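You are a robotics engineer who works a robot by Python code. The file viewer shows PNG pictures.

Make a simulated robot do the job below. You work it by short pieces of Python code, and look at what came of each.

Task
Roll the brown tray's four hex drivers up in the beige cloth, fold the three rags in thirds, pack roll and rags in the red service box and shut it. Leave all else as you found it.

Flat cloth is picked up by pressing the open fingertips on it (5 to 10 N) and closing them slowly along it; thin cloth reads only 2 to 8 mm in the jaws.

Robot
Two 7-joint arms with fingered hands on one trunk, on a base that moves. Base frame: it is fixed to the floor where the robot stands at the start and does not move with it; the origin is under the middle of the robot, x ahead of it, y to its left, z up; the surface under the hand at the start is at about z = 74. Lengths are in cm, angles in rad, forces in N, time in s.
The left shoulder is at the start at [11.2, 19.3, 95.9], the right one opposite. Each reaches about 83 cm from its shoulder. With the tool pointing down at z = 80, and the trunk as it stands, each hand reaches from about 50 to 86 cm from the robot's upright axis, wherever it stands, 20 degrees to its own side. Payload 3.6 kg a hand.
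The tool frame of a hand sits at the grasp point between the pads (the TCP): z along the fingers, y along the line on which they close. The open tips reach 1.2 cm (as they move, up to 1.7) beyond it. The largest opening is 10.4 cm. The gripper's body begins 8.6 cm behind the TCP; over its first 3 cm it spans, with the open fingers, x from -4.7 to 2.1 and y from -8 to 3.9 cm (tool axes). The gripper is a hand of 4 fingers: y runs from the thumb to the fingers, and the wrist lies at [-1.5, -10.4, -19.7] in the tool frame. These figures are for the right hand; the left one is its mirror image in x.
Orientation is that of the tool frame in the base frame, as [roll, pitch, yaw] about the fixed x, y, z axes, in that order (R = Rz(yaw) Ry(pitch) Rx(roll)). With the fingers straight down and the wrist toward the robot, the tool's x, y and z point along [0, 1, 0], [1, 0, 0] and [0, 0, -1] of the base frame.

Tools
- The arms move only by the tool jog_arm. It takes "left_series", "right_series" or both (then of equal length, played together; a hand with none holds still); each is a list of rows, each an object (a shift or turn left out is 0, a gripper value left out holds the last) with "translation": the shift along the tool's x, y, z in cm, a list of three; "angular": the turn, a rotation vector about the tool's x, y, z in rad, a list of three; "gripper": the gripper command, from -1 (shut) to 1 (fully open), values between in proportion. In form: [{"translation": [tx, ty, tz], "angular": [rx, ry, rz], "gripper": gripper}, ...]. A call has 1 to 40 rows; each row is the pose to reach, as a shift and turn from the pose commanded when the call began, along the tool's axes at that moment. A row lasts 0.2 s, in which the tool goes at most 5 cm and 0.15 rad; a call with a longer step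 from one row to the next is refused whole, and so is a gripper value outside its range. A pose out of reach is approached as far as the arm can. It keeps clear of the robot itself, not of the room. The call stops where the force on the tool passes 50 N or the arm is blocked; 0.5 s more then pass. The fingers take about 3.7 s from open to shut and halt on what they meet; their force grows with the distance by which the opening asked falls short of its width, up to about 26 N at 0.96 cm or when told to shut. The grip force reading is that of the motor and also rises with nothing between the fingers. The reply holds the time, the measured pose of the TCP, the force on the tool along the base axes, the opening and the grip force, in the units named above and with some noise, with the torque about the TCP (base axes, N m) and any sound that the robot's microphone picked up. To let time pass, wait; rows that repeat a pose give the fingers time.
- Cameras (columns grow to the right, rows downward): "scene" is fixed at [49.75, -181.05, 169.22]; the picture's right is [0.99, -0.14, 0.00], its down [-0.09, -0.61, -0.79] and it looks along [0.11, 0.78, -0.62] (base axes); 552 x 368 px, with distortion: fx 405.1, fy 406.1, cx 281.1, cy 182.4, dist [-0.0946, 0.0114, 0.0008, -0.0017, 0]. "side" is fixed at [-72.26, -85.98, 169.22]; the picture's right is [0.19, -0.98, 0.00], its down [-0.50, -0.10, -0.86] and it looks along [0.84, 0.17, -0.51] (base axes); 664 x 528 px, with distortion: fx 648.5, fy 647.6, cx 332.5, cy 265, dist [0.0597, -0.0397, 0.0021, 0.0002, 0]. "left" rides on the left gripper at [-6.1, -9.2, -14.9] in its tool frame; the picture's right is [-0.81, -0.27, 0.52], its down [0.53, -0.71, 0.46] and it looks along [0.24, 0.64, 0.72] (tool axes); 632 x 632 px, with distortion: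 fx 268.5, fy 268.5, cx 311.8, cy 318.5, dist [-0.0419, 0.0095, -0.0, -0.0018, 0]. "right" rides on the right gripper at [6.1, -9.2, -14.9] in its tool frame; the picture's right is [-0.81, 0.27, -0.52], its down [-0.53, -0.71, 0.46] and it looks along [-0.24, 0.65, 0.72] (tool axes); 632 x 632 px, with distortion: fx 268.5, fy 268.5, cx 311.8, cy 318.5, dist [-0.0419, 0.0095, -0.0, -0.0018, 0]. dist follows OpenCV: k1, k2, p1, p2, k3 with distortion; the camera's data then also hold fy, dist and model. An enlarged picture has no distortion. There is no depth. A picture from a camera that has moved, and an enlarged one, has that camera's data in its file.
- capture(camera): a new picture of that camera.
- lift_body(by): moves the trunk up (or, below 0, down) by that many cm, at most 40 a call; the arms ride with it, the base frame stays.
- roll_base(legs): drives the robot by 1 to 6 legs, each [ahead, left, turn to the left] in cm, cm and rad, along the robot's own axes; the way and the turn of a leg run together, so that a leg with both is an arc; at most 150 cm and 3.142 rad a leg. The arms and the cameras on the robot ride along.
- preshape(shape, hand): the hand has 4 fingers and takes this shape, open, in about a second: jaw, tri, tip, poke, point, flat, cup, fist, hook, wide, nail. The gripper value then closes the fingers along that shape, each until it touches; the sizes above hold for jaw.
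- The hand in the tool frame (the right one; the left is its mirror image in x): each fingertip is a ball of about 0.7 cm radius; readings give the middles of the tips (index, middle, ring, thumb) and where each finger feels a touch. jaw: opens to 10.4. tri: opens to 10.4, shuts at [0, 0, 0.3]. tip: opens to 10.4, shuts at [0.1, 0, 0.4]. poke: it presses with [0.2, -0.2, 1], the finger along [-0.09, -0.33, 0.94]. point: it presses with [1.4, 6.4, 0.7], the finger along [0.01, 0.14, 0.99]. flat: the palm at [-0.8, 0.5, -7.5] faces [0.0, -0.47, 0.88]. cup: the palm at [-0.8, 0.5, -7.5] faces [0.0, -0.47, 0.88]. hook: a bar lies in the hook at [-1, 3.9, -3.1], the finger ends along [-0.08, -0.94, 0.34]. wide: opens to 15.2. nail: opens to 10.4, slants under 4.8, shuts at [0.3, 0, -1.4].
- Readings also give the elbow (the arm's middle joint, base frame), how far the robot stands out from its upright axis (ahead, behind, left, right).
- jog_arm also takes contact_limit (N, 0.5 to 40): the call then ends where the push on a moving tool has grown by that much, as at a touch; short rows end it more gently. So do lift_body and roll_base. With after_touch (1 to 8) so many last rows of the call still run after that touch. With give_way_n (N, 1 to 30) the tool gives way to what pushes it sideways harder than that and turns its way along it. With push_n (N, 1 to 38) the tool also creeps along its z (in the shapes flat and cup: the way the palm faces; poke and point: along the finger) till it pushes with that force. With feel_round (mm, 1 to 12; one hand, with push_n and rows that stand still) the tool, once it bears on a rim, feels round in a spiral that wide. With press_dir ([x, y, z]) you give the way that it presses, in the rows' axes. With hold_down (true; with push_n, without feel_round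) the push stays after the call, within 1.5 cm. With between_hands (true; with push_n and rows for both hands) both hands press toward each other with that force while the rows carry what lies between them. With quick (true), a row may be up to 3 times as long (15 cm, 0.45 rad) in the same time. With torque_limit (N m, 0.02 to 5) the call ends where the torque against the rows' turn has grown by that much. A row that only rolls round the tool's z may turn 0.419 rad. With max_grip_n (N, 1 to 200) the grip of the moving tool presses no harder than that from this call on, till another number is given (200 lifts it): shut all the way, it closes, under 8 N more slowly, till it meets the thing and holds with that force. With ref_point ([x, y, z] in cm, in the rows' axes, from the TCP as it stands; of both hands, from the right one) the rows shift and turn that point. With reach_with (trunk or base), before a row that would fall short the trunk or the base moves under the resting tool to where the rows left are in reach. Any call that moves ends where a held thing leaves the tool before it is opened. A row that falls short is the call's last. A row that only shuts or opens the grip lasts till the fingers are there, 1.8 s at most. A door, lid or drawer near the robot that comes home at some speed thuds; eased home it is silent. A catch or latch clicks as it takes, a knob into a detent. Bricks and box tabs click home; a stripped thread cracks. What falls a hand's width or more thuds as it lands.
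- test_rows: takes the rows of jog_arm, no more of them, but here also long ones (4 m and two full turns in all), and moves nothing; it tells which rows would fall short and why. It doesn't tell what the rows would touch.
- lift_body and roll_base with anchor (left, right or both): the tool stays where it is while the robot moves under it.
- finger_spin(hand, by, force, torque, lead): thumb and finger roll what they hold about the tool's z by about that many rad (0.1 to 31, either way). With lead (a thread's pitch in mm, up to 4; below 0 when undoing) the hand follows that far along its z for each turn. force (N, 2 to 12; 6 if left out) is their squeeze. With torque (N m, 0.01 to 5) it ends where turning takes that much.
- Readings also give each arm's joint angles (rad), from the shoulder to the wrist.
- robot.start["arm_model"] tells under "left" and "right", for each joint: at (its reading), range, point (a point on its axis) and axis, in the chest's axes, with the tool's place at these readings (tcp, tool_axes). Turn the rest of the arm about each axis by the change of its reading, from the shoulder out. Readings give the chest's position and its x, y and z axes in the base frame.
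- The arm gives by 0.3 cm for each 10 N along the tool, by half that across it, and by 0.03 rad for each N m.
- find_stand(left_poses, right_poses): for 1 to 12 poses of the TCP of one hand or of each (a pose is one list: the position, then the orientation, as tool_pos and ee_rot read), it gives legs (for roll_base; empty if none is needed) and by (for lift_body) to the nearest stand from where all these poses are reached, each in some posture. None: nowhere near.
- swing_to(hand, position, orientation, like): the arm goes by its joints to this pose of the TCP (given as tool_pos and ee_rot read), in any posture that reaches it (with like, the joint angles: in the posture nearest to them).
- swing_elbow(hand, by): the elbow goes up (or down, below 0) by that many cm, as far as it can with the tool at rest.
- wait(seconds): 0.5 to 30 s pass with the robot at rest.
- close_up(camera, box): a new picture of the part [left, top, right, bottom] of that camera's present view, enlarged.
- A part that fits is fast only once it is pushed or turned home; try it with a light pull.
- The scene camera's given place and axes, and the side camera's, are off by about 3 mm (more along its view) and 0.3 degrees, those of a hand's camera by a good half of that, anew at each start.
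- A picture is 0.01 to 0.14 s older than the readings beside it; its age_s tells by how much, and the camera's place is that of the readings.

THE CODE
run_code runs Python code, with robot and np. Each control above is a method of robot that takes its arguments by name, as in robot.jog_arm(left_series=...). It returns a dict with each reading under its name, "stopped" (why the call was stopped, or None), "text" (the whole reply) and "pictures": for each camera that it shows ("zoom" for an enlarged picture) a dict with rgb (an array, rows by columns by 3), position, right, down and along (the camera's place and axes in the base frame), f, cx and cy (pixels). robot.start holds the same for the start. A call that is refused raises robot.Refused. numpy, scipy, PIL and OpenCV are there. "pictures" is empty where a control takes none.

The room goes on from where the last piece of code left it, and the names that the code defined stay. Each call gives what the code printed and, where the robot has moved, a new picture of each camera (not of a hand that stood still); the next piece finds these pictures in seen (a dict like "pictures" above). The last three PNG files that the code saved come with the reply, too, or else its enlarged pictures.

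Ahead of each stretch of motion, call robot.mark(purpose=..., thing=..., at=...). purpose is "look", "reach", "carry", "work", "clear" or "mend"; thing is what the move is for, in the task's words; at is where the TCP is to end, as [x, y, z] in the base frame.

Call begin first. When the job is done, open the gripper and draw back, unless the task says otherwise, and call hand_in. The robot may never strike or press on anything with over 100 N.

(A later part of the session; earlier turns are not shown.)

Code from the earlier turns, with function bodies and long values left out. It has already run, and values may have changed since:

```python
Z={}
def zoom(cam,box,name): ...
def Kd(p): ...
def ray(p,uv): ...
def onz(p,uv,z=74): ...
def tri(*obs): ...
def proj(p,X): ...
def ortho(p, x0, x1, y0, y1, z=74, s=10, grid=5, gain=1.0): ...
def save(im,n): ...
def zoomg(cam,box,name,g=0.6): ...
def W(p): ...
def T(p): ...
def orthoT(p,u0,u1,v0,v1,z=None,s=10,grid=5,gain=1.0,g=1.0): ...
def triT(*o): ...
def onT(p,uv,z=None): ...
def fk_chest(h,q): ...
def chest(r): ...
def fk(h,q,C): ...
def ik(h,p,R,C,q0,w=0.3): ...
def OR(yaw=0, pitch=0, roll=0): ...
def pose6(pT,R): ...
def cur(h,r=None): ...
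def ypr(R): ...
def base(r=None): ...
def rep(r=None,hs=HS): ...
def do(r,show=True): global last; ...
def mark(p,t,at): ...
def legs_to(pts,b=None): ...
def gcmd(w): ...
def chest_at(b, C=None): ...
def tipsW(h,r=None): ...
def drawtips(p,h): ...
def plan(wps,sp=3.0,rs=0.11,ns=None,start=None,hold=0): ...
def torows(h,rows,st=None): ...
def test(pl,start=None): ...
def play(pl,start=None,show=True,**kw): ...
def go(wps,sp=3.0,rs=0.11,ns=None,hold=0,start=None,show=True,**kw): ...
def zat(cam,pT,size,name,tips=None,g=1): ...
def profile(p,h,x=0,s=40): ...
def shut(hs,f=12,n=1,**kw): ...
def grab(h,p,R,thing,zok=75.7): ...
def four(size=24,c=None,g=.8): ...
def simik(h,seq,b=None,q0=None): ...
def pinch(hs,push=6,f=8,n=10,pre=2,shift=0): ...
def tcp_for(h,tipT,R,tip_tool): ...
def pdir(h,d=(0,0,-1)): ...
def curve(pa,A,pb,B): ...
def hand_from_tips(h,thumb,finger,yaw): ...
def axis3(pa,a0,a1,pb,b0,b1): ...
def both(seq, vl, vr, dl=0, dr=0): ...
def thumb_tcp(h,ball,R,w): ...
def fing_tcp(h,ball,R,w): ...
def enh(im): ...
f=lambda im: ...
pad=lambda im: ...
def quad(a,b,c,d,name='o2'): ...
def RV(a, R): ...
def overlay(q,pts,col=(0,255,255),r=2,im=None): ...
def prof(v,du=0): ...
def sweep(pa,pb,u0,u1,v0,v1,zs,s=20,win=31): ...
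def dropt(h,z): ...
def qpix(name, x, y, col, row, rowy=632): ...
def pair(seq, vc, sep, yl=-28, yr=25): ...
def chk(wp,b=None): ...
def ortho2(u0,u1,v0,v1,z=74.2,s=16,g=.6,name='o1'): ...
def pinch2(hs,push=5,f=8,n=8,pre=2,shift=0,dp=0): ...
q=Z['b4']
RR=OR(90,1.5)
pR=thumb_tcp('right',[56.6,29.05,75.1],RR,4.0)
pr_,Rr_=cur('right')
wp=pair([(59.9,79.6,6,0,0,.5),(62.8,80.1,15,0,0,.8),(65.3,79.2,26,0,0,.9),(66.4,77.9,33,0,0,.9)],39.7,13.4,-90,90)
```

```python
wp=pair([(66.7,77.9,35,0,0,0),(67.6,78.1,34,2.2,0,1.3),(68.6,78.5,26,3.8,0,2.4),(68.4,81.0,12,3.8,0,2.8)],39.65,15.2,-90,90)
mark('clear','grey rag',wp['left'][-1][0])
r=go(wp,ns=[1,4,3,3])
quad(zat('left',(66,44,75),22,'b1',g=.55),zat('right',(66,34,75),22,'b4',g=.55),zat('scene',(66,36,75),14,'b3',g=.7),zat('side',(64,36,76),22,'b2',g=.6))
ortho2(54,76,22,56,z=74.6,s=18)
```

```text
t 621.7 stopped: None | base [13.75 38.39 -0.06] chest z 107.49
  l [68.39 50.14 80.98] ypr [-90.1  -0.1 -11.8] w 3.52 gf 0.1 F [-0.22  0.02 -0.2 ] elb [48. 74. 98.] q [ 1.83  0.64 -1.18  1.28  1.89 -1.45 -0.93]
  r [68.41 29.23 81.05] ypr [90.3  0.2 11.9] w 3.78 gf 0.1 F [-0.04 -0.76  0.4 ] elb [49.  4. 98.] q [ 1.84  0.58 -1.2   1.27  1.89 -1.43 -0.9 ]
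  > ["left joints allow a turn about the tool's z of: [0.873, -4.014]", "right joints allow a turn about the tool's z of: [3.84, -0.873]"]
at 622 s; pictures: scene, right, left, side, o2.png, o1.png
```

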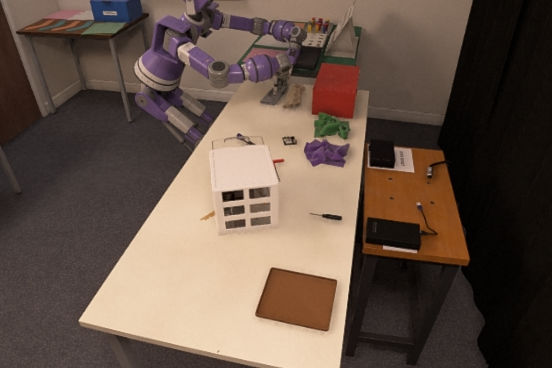

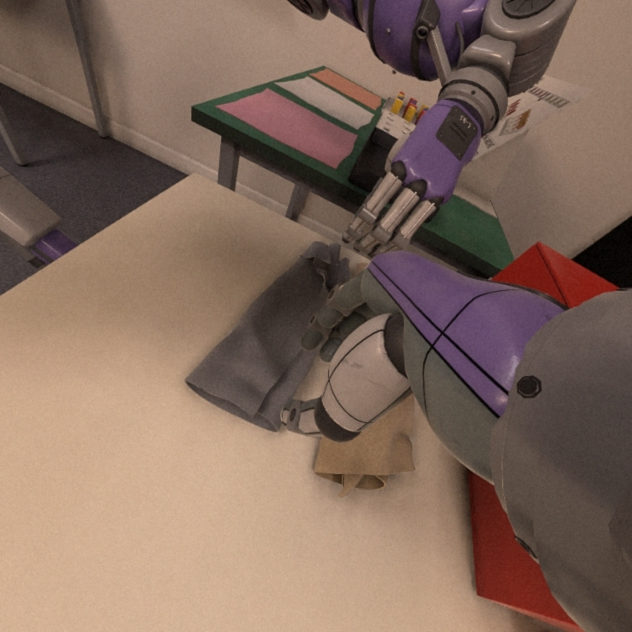

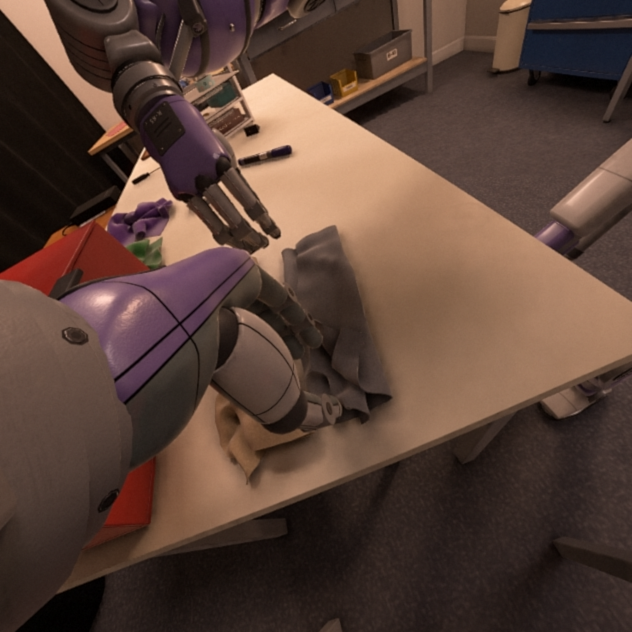

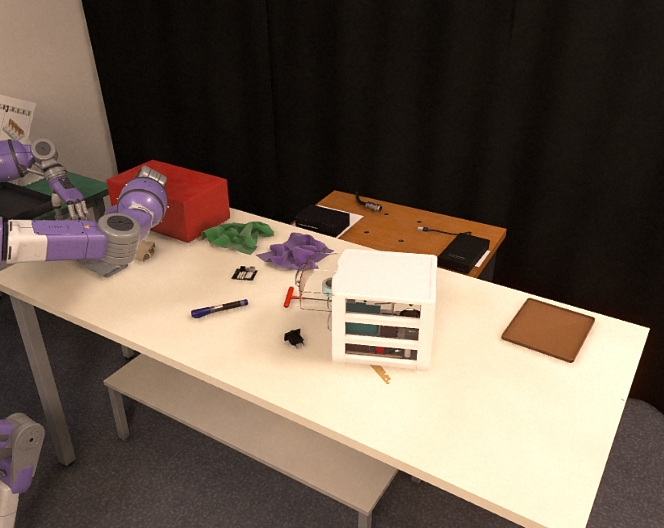

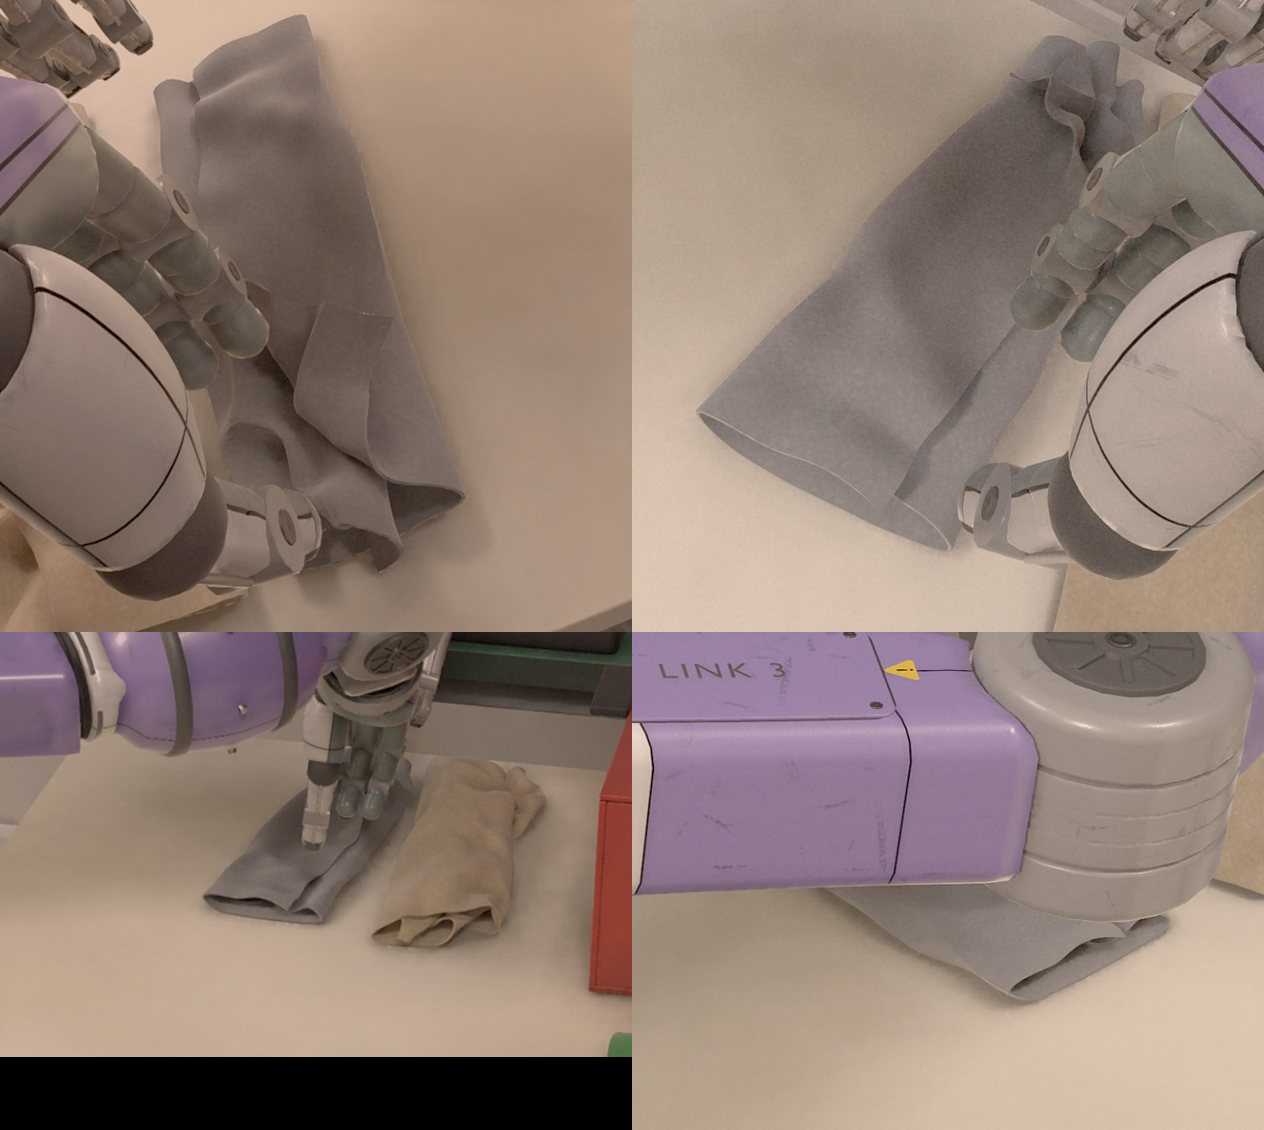

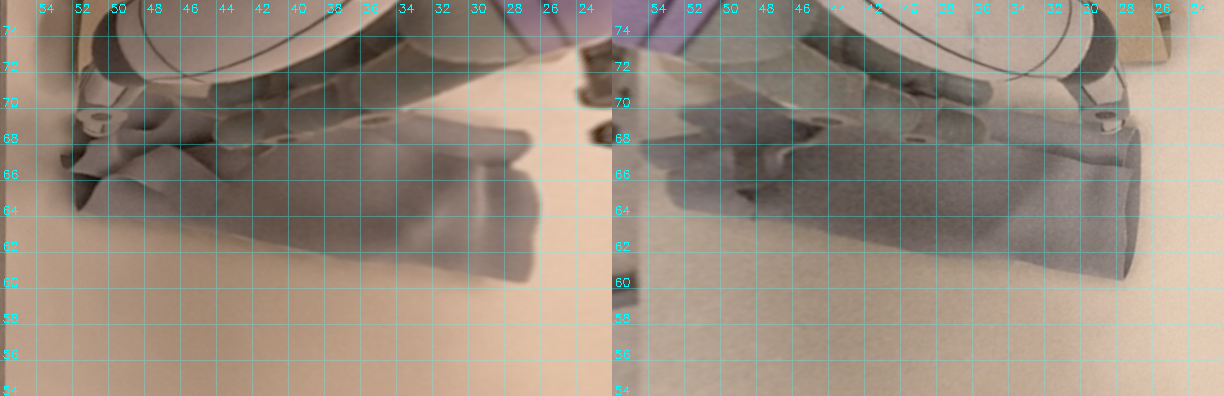

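```python
print('tip',triT(qpix('b1',392,318,0,0),qpix('b4',1011,73,1,0)))
print('kink',triT(qpix('b1',325,302,0,0),qpix('b4',1050,78,1,0)))
print('kink2',triT(qpix('b1',295,395,0,0),qpix('b4',1092,92,1,0)))
a=zat('left',(66,47,75),10,'c1',g=.55);b=zat('right',(66,47,75),10,'c2',g=.55);c=zat('side',(65,46,75),10,'c3',g=.6);d=zat('scene',(66,47,75),10,'c4',g=.6)
quad(a,b,c,d)
```

```text
tip (array([63.82, 46.18, 76.18]), array([0.07, 0.07]))
kink (array([65.51, 45.42, 77.47]), array([0.06, 0.06]))
kink2 (array([67.57, 47.35, 76.34]), array([0.02, 0.02]))
at 622 s; pictures: o2.png
```

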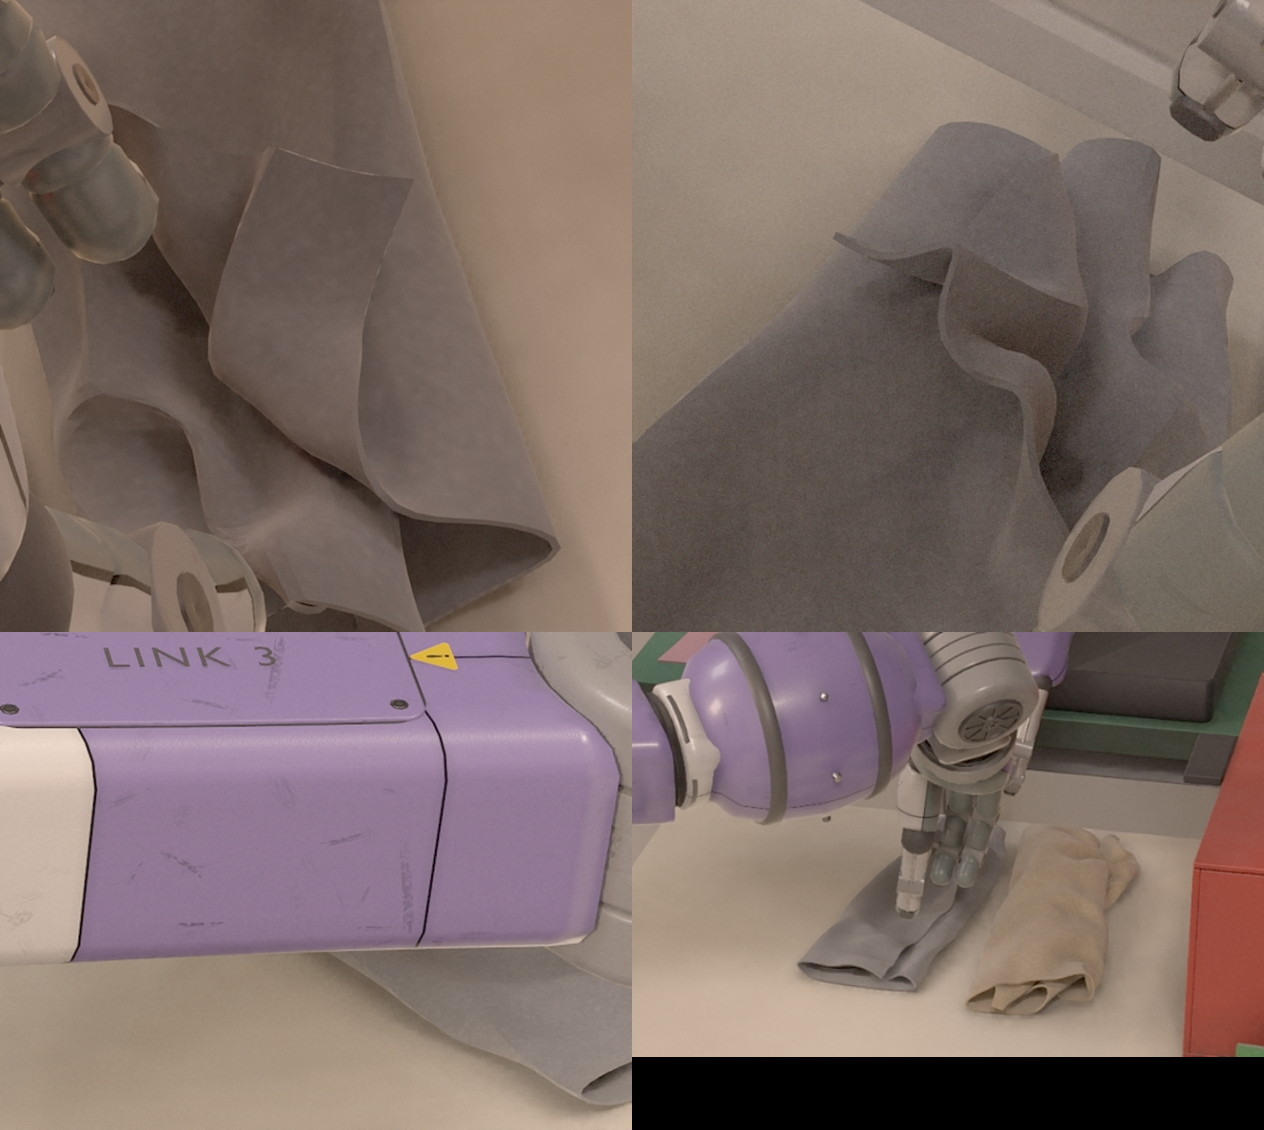

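```python
R1=OR(-100,-20);w=3.8
P=[fing_tcp('left',b,R1,w) for b in([65.6,42.6,79.0],[65.2,42.9,76.35],[66.2,45.8,76.35],[67.9,48.2,76.7],[69.3,50.4,77.3],[69.6,51,79.5])]
simik('left',[(p,R1) for p in P])
mark('mend','grey rag',P[4])
r=go({'left':[(P[0],R1,w),(P[1],R1,w)]},ns=[5,3],contact_limit=4)
if not r['stopped']:
    r=go({'left':[(p,R1,w) for p in P[2:]]},ns=[3,3,3,2])
quad(zat('left',(66,46,75),18,'b1',g=.55),zat('right',(66,44,75),18,'b4',g=.55),zat('scene',(66,40,75),14,'b3',g=.7),zat('side',(64,42,76),22,'b2',g=.6))
ortho2(54,76,22,56,z=74.8,s=18)
```

```text
l [64.92 45.1  80.26] [-100.  -20.    0.] q [ 1.91  0.54 -1.33  1.63  1.54 -1.46 -0.69] err 0.0 0.00 elb [ 50.  71. 100.] wr [ 67.  48. 102.]
  l [64.52 45.4  77.61] [-100.  -20.    0.] q [ 1.87  0.56 -1.35  1.64  1.51 -1.41 -0.7 ] err 0.0 0.00 elb [50. 72. 98.] wr [ 67.  48. 100.]
  l [65.52 48.3  77.61] [-100.  -20.    0.] q [ 1.87  0.61 -1.34  1.62  1.53 -1.42 -0.78] err 0.0 0.00 elb [49. 73. 99.] wr [ 68.  51. 100.]
  l [67.22 50.7  77.96] [-100.  -20.    0.] q [ 1.88  0.63 -1.33  1.55  1.56 -1.44 -0.87] err 0.0 0.00 elb [49. 74. 99.] wr [ 69.  53. 100.]
  l [68.62 52.9  78.56] [-100.  -20.    0.] q [ 1.89  0.65 -1.31  1.48  1.58 -1.46 -0.95] err 0.0 0.00 elb [ 49.  74. 100.] wr [ 71.  56. 101.]
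  l [68.92 53.5  80.76] [-100.  -20.    0.] q [ 1.93  0.66 -1.3   1.48  1.61 -1.5  -0.96] err 0.0 0.00 elb [ 49.  75. 101.] wr [ 71.  56. 103.]
t 625.6 stopped: None | base [13.75 38.39 -0.06] chest z 107.44
  l [64.54 45.33 77.62] ypr [-100.   -20.    -0.1] w 3.53 gf 0.0 F [ 0.23 -1.19  0.2 ] elb [50. 72. 99.] q [ 1.89  0.56 -1.38  1.64  1.52 -1.4  -0.7 ]
  > ["left joints allow a turn about the tool's z of: [1.745, -3.316]"]
t 628.3 stopped: None | base [13.75 38.39 -0.06] chest z 107.37
  l [68.93 53.48 80.76] ypr [-100.   -20.    -0.1] w 3.53 gf 0.0 F [ 0.26 -1.29 -0.3 ] elb [ 49.  75. 101.] q [ 1.95  0.66 -1.33  1.48  1.62 -1.48 -0.95]
  > ["left joints allow a turn about the tool's z of: [2.094, -3.665]"]
at 628 s; pictures: scene, left, side, o2.png, o1.png
```

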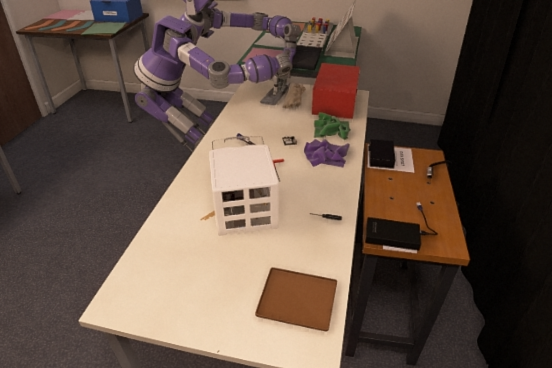

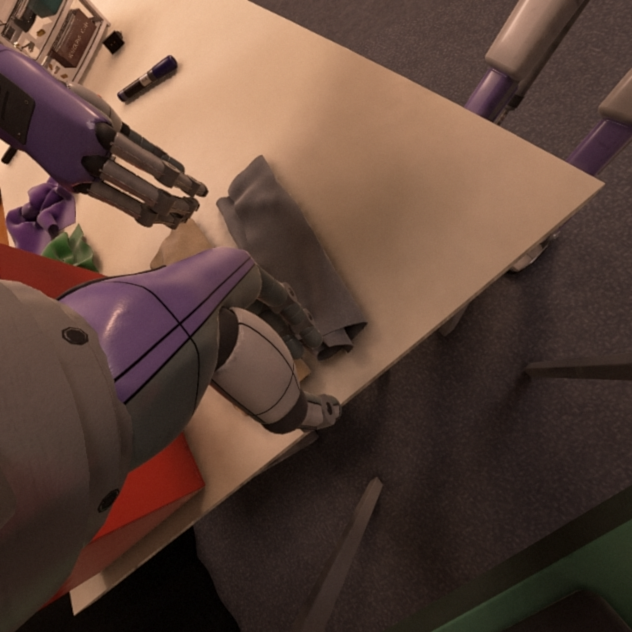

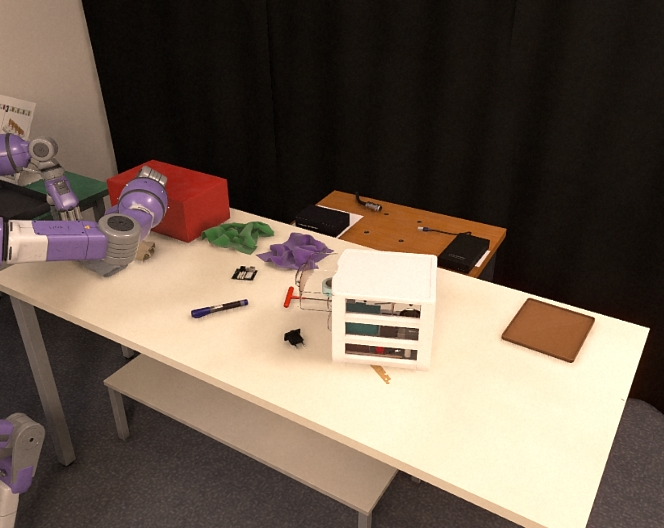

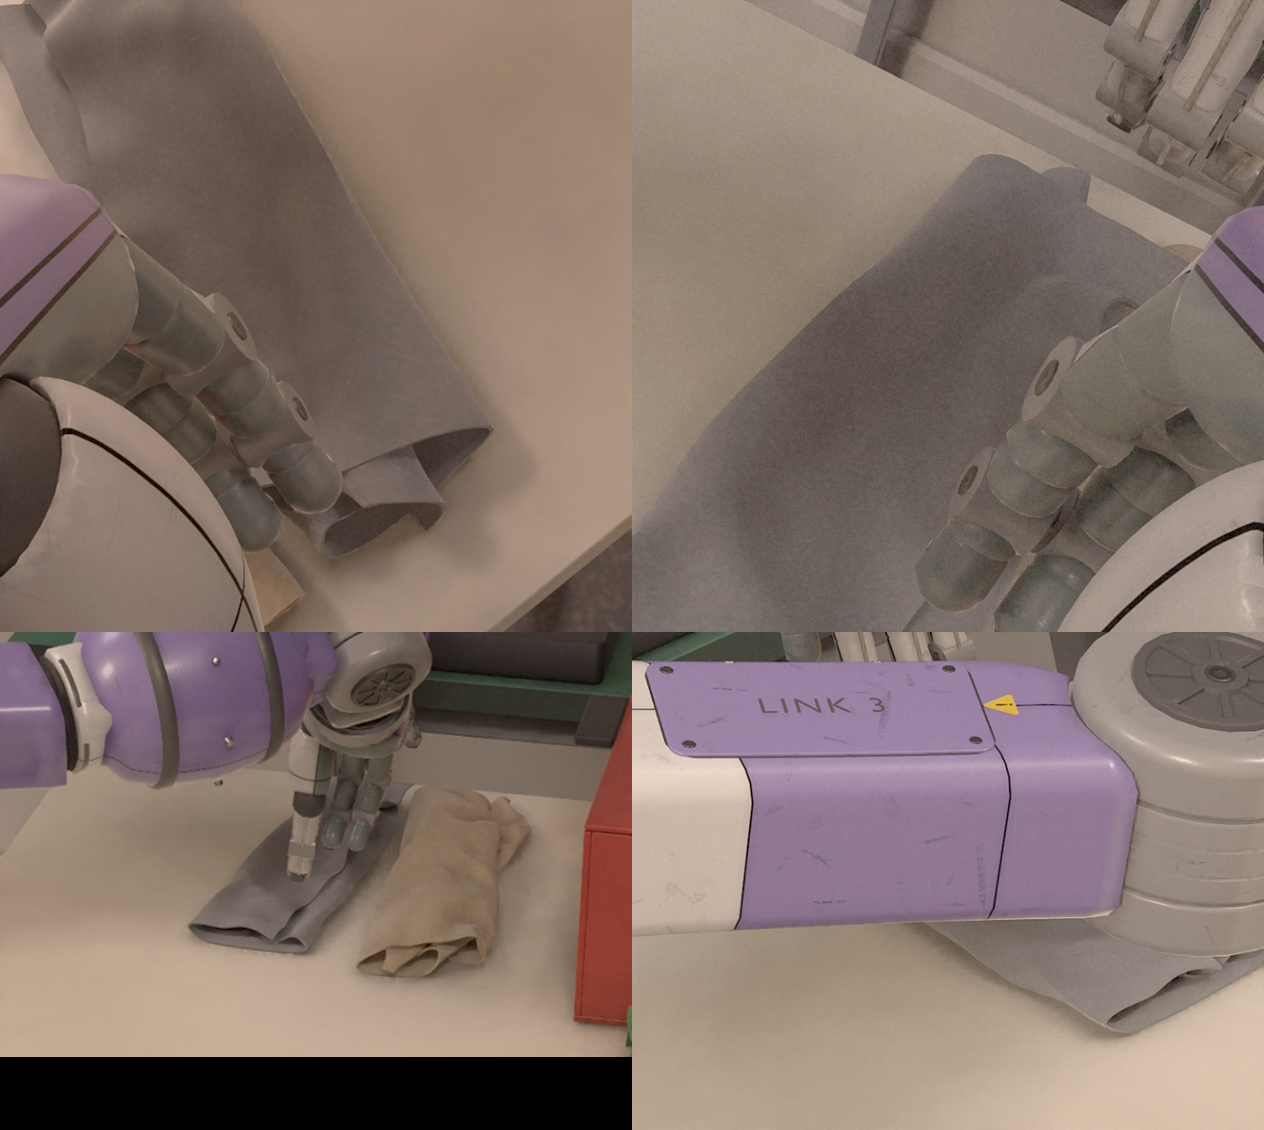

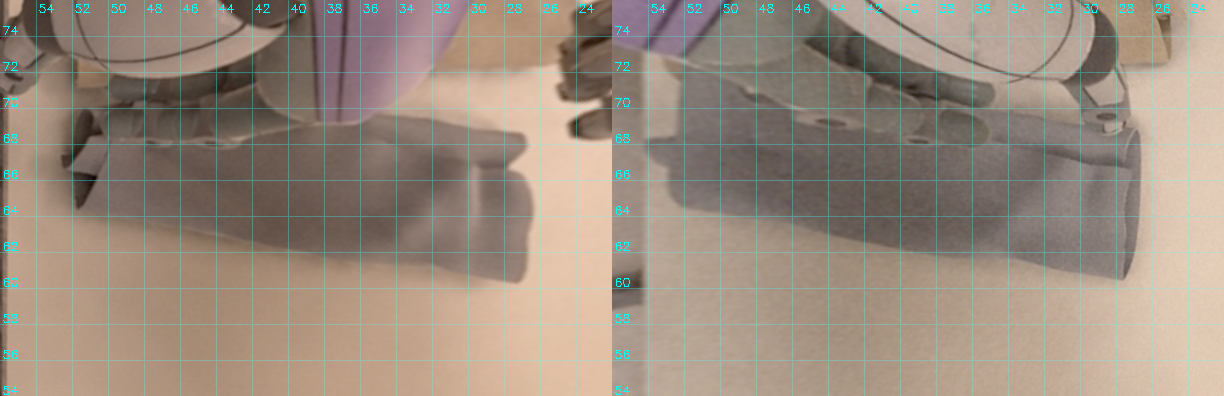

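```python
c=zat('scene',(99,10,75),22,'c3',g=.7);d=zat('side',(99,10,75),22,'c2',g=.7);e=zat('scene',(99,-10,75),22,'c1',g=.7);f_=zat('side',(99,-10,75),22,'c4',g=.7)
quad(c,d,e,f_)
save(np.hstack([orthoT(c,84,114,-4,26,74.3,18,2,g=.7),orthoT(e,84,114,-26,4,74.3,18,2,g=.7)]),'o1')
```

```text
at 628 s; pictures: o2.png, o1.png
```

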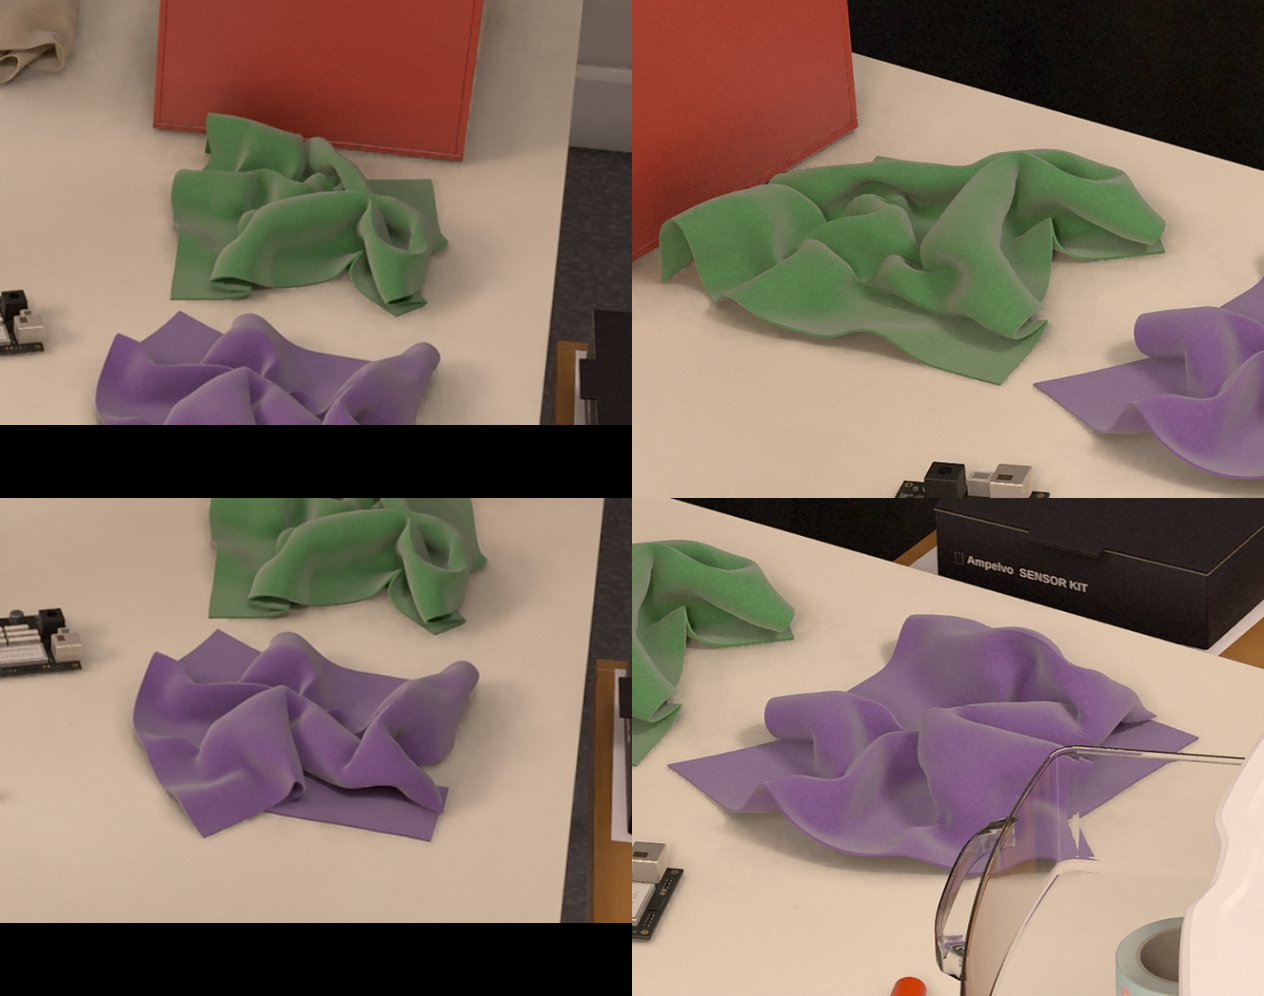

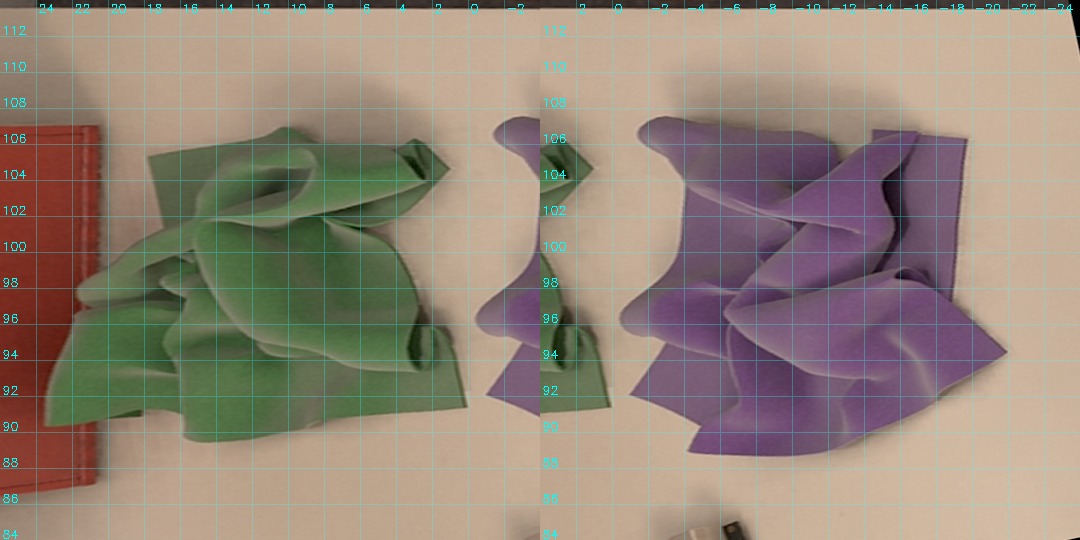

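```python
mark('reach','green rag',[82,19,86])
r=go({'left':[([70,52,85],OR(-65,-8),3.5),([74,46,88],OR(-15,8),3.4)],'right':[([69.5,29,85],OR(68),3.8),([74,27,88],OR(40),3.8)]},sp=2.5,rs=.13)
if not r['stopped']:
    r=do(robot.roll_base(legs=legs_to([(20.5,11.5,0)])))
quad(zat('left',(94,14,75),22,'b1',g=.6),zat('right',(94,8,75),24,'b4',g=.6),zat('scene',(66,38,75),18,'b3',g=.7),zat('side',(68,38,75),26,'b2',g=.6))
```

```text
t 631.6 stopped: None | base [13.75 38.39 -0.06] chest z 107.35
  l [74.02 46.04 88.  ] ypr [-15.1   8.2  -0.2] w 3.38 gf 0.1 F [-0.26 -0.74 -0.1 ] elb [ 48.  76. 101.] q [ 1.93  0.71 -1.26  1.91  0.82 -1.27  0.94]
  r [74.   27.   87.97] ypr [39.8  0.1  0.1] w 3.78 gf 0.2 F [-0.13  0.06  0.4 ] elb [ 46.  -1. 102.] q [ 1.97  0.77 -1.23  1.69  1.33 -1.14  0.19]
  > ["left joints allow a turn about the tool's z of: [3.142, -2.443]", "right joints allow a turn about the tool's z of: [2.967, -1.745]"]
t 634.7 stopped: None | base [20.69 11.91  0.23] chest z 107.35
  l [80.7  19.93 88.03] ypr [-15.    8.1  -0.1] w 3.38 gf 0.0 F [-0.3  -0.64  0.2 ] elb [ 54.  50. 101.] q [ 1.93  0.71 -1.26  1.91  0.82 -1.27  0.93]
  r [80.82  0.9  87.95] ypr [40.2  0.1  0.1] w 3.78 gf 0.1 F [0.28 0.1  0.7 ] elb [ 53. -27. 102.] q [ 1.97  0.77 -1.23  1.69  1.33 -1.14  0.19]
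at 635 s; pictures: scene, right, left, side, o2.png
```

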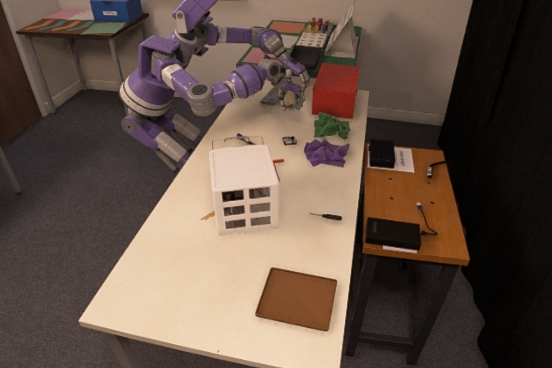

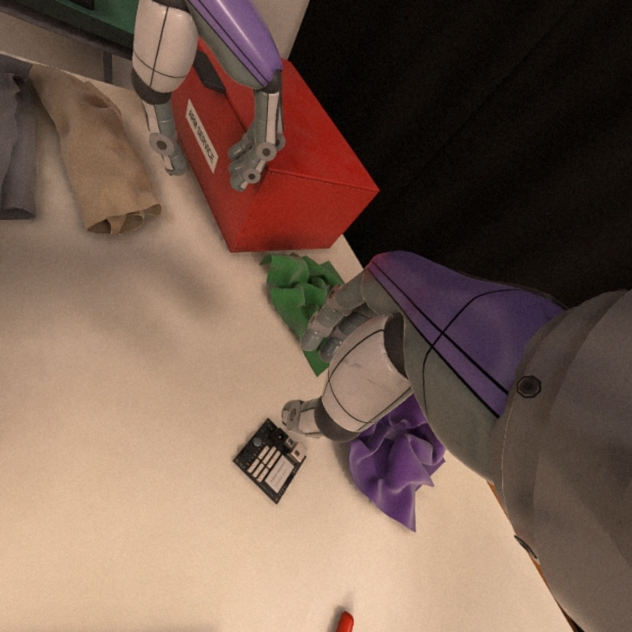

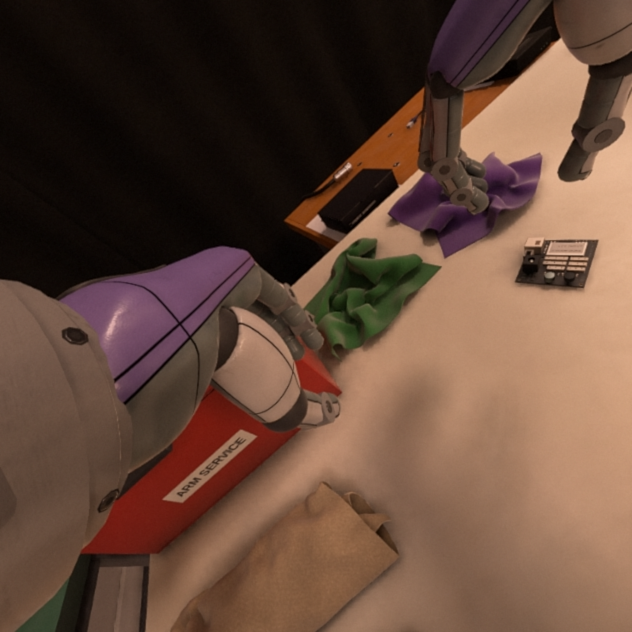

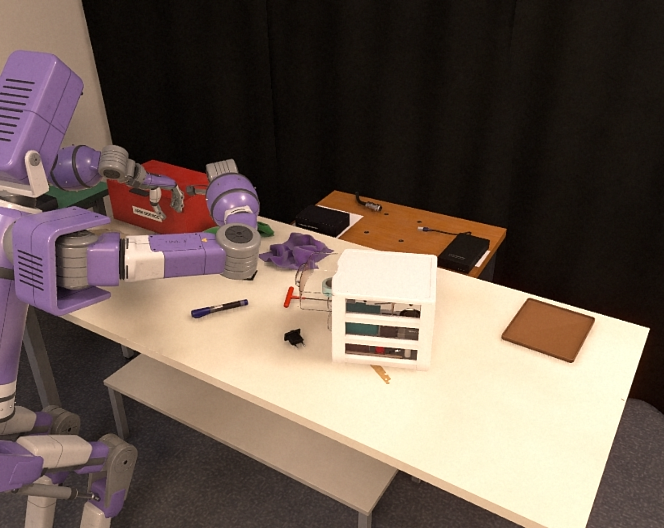

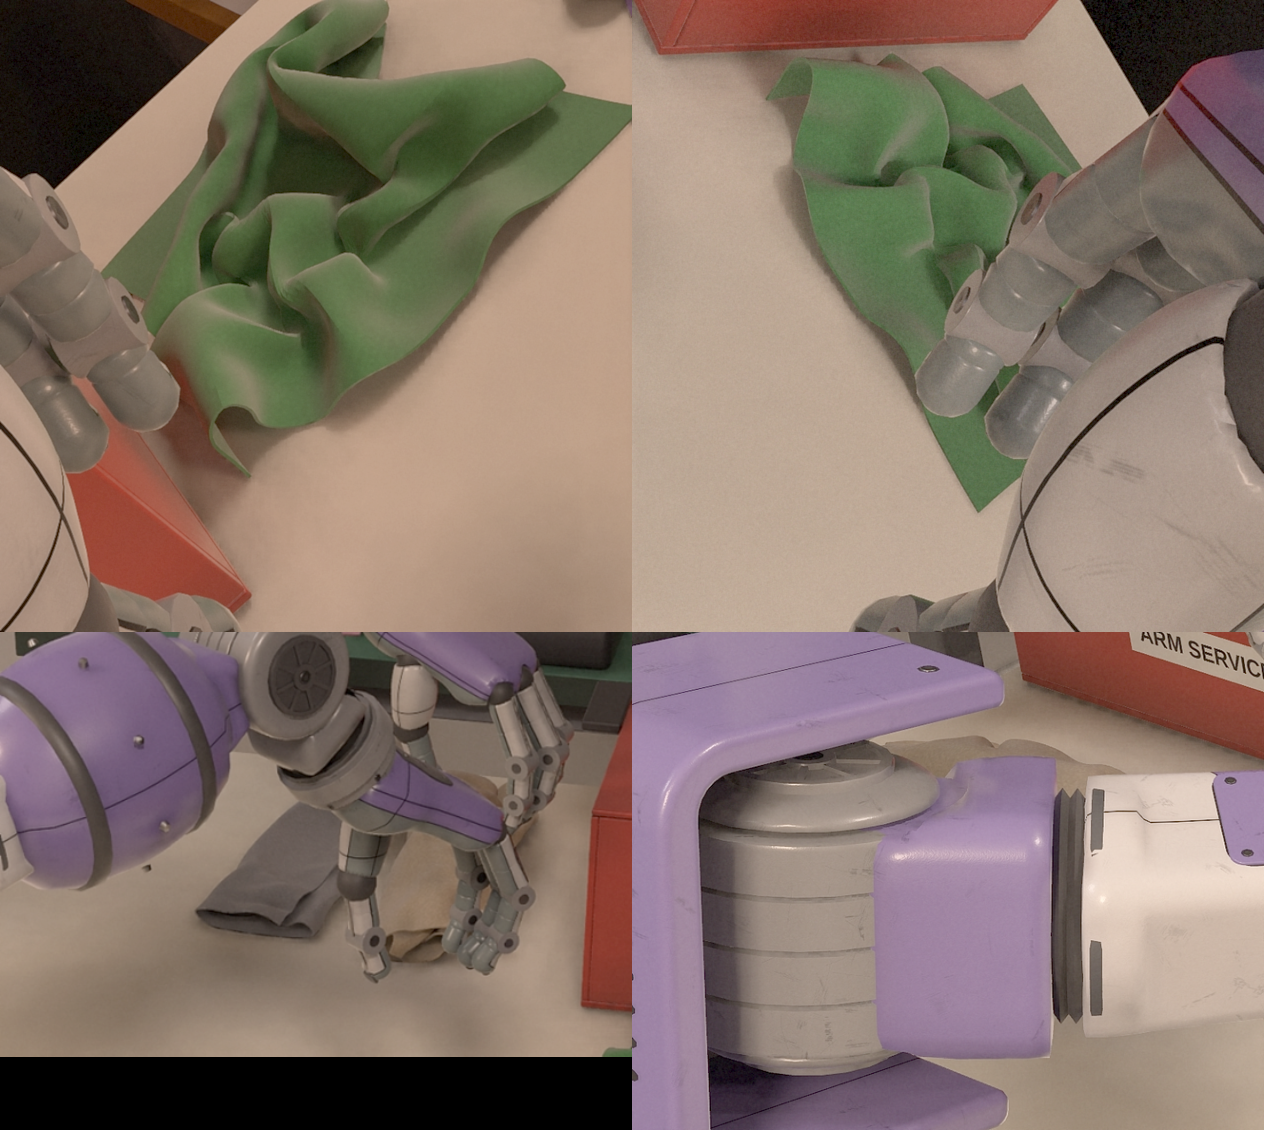

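```python
a=zat('left',(92,17,75.5),9,'b1',g=.6);b=zat('right',(92,17,75.5),9,'b4',g=.6);c=zat('left',(93,2,75),10,'b3',g=.6);d=zat('right',(93,2,75),10,'b2',g=.6)
quad(a,b,c,d)
ortho2(84,108,-6,26,z=74.2,s=19)
```

```text
at 635 s; pictures: o2.png, o1.png
```

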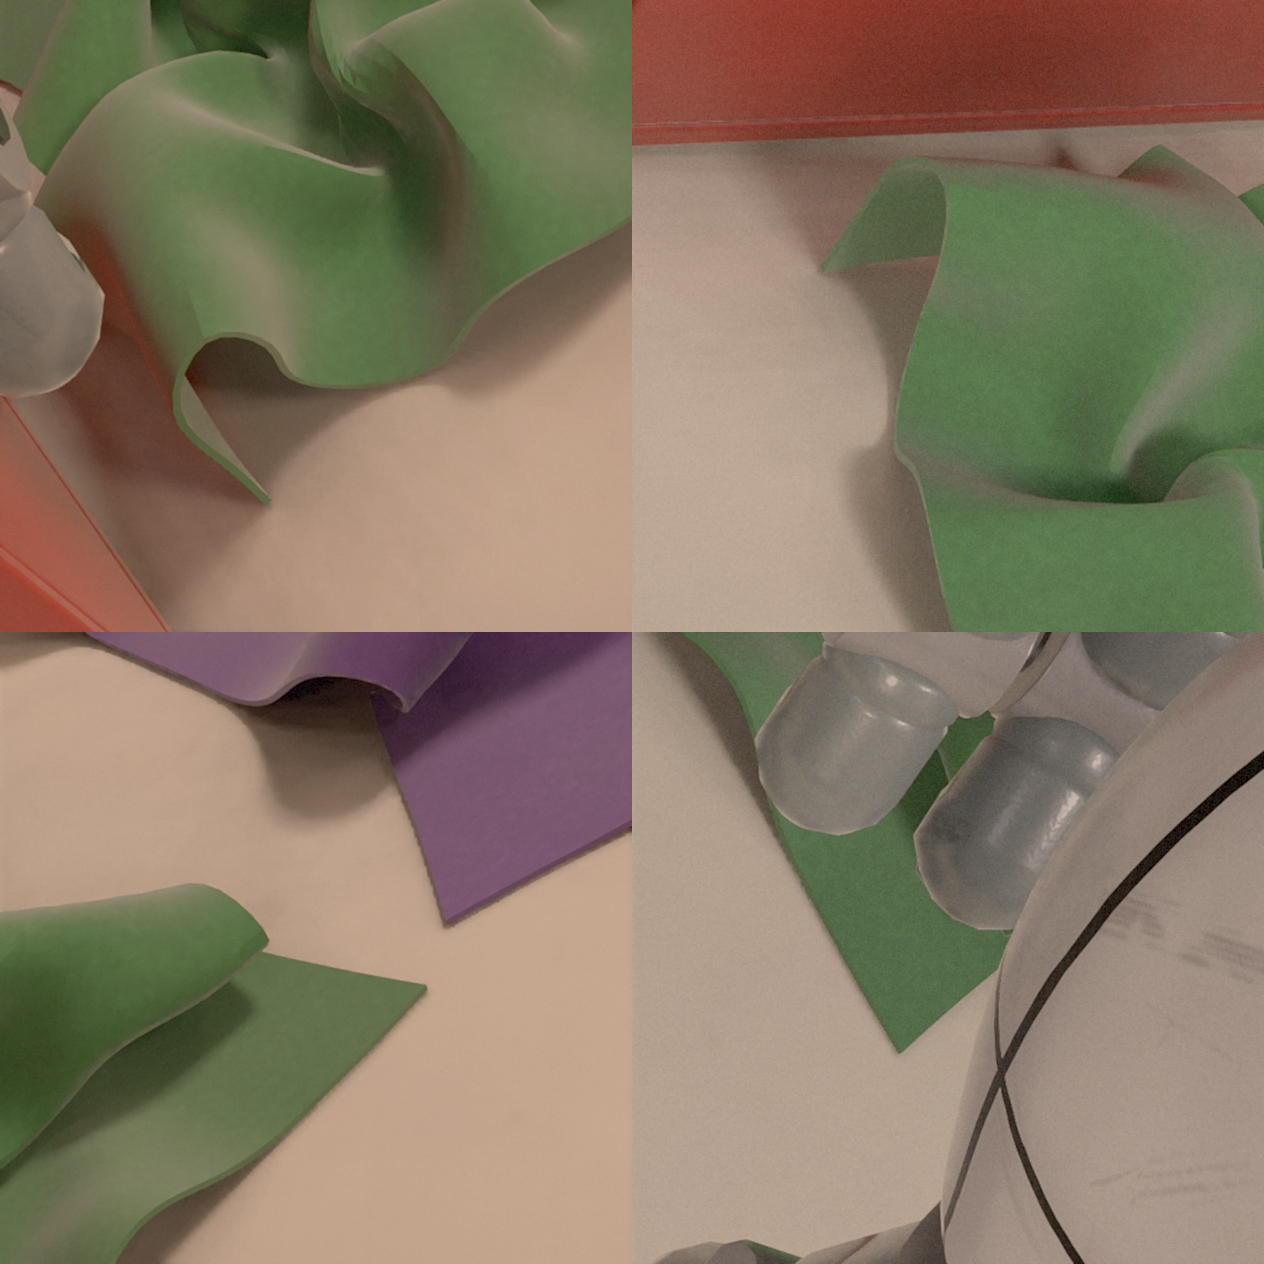

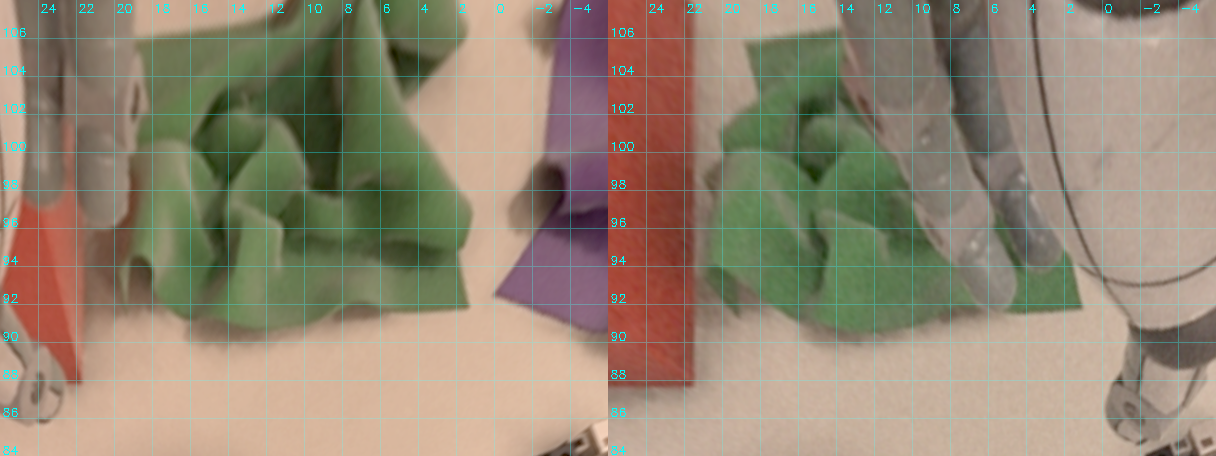

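```python
print('tip',triT(qpix('b1',268,502,0,0),qpix('b4',822,270,1,0)))
A=[(268,502),(225,462),(180,425),(177,385),(200,348),(232,334),(268,345),(295,378),(350,387),(430,372),(460,345),(495,295),(560,258)]
B=[(822,270),(860,215),(893,165),(915,158),(938,172),(947,210),(940,260),(915,330),(897,410),(898,445),(918,478),(935,550),(950,625)]
B=[(x-632,y) for x,y in B]
try:
    print(curve(Z['b1'],A,Z['b4'],B))
except Exception as e: print(e)
print('right tip',triT(qpix('b3',427,988,0,1),qpix('b2',900,1052,1,1)))
print(onT(Z['b3'],(265,951-632),74.1),[onT(Z['b3'],(268,940-632),z) for z in(74.5,75,75.5)],[onT(Z['b3'],(110,1057-632),z) for z in(75,75.5,76)])
```

```text
tip (array([91.74, 19.42, 73.6 ]), array([0.03, 0.03]))
(268, 502) [91.72 19.42 73.67] 0.01
(225, 462) [94.57 19.73 71.74] 0.0
(180, 425) [94.01 19.73 73.7 ] 0.0
(177, 385) [92.72 19.19 75.77] 0.0
(200, 348) [91.65 18.5  77.13] 0.01
(232, 334) [90.48 17.98 78.15] 0.0
(268, 345) [91.89 17.8  75.99] 0.01
(295, 378) [89.96 17.77 77.25] 0.01
(350, 387) [92.13 17.37 73.84] 0.02
(430, 372) [92.04 16.34 72.99] 0.0
(460, 345) [91.93 15.74 73.12] 0.01
(495, 295) [90.06 15.02 75.64] 0.0
(560, 258) [90.51 13.94 74.76] 0.0
None
right tip (array([92.22,  0.96, 73.56]), array([0.03, 0.03]))
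[94.78  1.81 74.1 ] [array([94.53,  1.82, 74.5 ]), array([94.05,  2.1 , 75.  ]), array([93.56,  2.38, 75.5 ])] [array([94.53,  5.21, 75.  ]), array([94.04,  5.43, 75.5 ]), array([93.54,  5.65, 76.  ])]
at 635 s; pictures: none, as the robot has not moved
```

```python
RL=RV(-6,OR(-3));RR=RV(-8,OR(52))
L=[([86,15.5,85],RV(-6,OR(-6)),1.8),([92.6,13.6,80],RL,0.6),([92.8,13.5,76.6],RL,0.5)]
Rr=[([86.5,1.8,85],RV(-6,OR(46)),2.0),([92.4,3.0,80],RR,0.6),([92.7,3.0,76.6],RR,0.5)]
chk({'left':L,'right':Rr})
print(test(plan({'left':L,'right':Rr}))) if False else None
mark('reach','green rag',L[-1][0])
r=go({'left':L,'right':Rr},sp=2.2,contact_limit=5)
print(T(tipsW('left')),T(tipsW('right')))
qs=[zat('left',(93,12,75),18,'b1',g=.6),zat('right',(93,5,75),16,'b4',g=.6),zat('left',(93,3,75),12,'b3',g=.6),zat('scene',(94,9,77),18,'b2',g=.6)]
quad({'im':overlay(qs[0],dropt('left',74.2),r=3)},{'im':overlay(qs[1],dropt('right',74.2),r=3)},{'im':overlay(qs[2],dropt('right',74.2),r=3)},qs[3])
```

```text
l [86.  15.5 85. ] [-6.  6.  1.] q [ 1.94  0.44 -1.32  1.58  0.72 -1.31  1.03] err 0.0 0.00 elb [ 58.  42. 100.] wr [ 74.  18. 104.]
  l [92.6 13.6 80. ] [-3.  6.  0.] q [ 1.91  0.23 -1.35  1.14  0.68 -1.11  0.95] err 0.0 0.00 elb [60. 36. 99.] wr [80. 16. 99.]
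  l [92.8 13.5 76.6] [-3.  6.  0.] q [ 1.86  0.21 -1.37  1.08  0.64 -1.04  0.96] err 0.0 0.00 elb [59. 35. 97.] wr [80. 16. 95.]
  r [86.5  1.8 85. ] [46.  4. -4.] q [ 1.92  0.66 -1.24  1.45  1.33 -0.99 -0.08] err 0.0 0.00 elb [ 55. -24. 100.] wr [ 78.  -7. 104.]
  r [92.4  3.  80. ] [52.  5. -6.] q [ 1.87  0.44 -1.2   1.    1.44 -0.91 -0.51] err 0.0 0.00 elb [ 58. -18.  98.] wr [84. -6. 99.]
  r [92.7  3.  76.6] [52.  5. -6.] q [ 1.83  0.4  -1.2   0.93  1.45 -0.86 -0.58] err 0.0 0.00 elb [ 58. -17.  97.] wr [85. -6. 95.]
t 643.1 stopped: None | base [20.7  11.9   0.23] chest z 107.34
  l [92.8  13.48 76.6 ] ypr [-3.   6.3  0.1] w 0.37 gf 0.0 F [-0.36 -0.46  0.3 ] elb [59. 35. 97.] q [ 1.85  0.21 -1.35  1.08  0.62 -1.05  0.96]
  r [92.74  3.05 76.61] ypr [52.2  4.9 -6.1] w 0.65 gf 0.1 F [0.43 0.27 1.  ] elb [ 58. -17.  97.] q [ 1.83  0.4  -1.2   0.92  1.46 -0.86 -0.58]
  > ["left joints allow a turn about the tool's z of: [1.047, -0.873]", "right joints allow a turn about the tool's z of: [0.873, -0.349]"]
[[93.76 12.79 76.34]
 [93.8  14.57 76.32]
 [93.93 16.19 76.66]
 [91.75 13.46 76.12]] [[92.81  4.2  76.28]
 [94.22  3.12 76.45]
 [95.43  2.28 76.93]
 [92.22  2.28 76.29]]
at 643 s; pictures: scene, right, left, side, o2.png
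```

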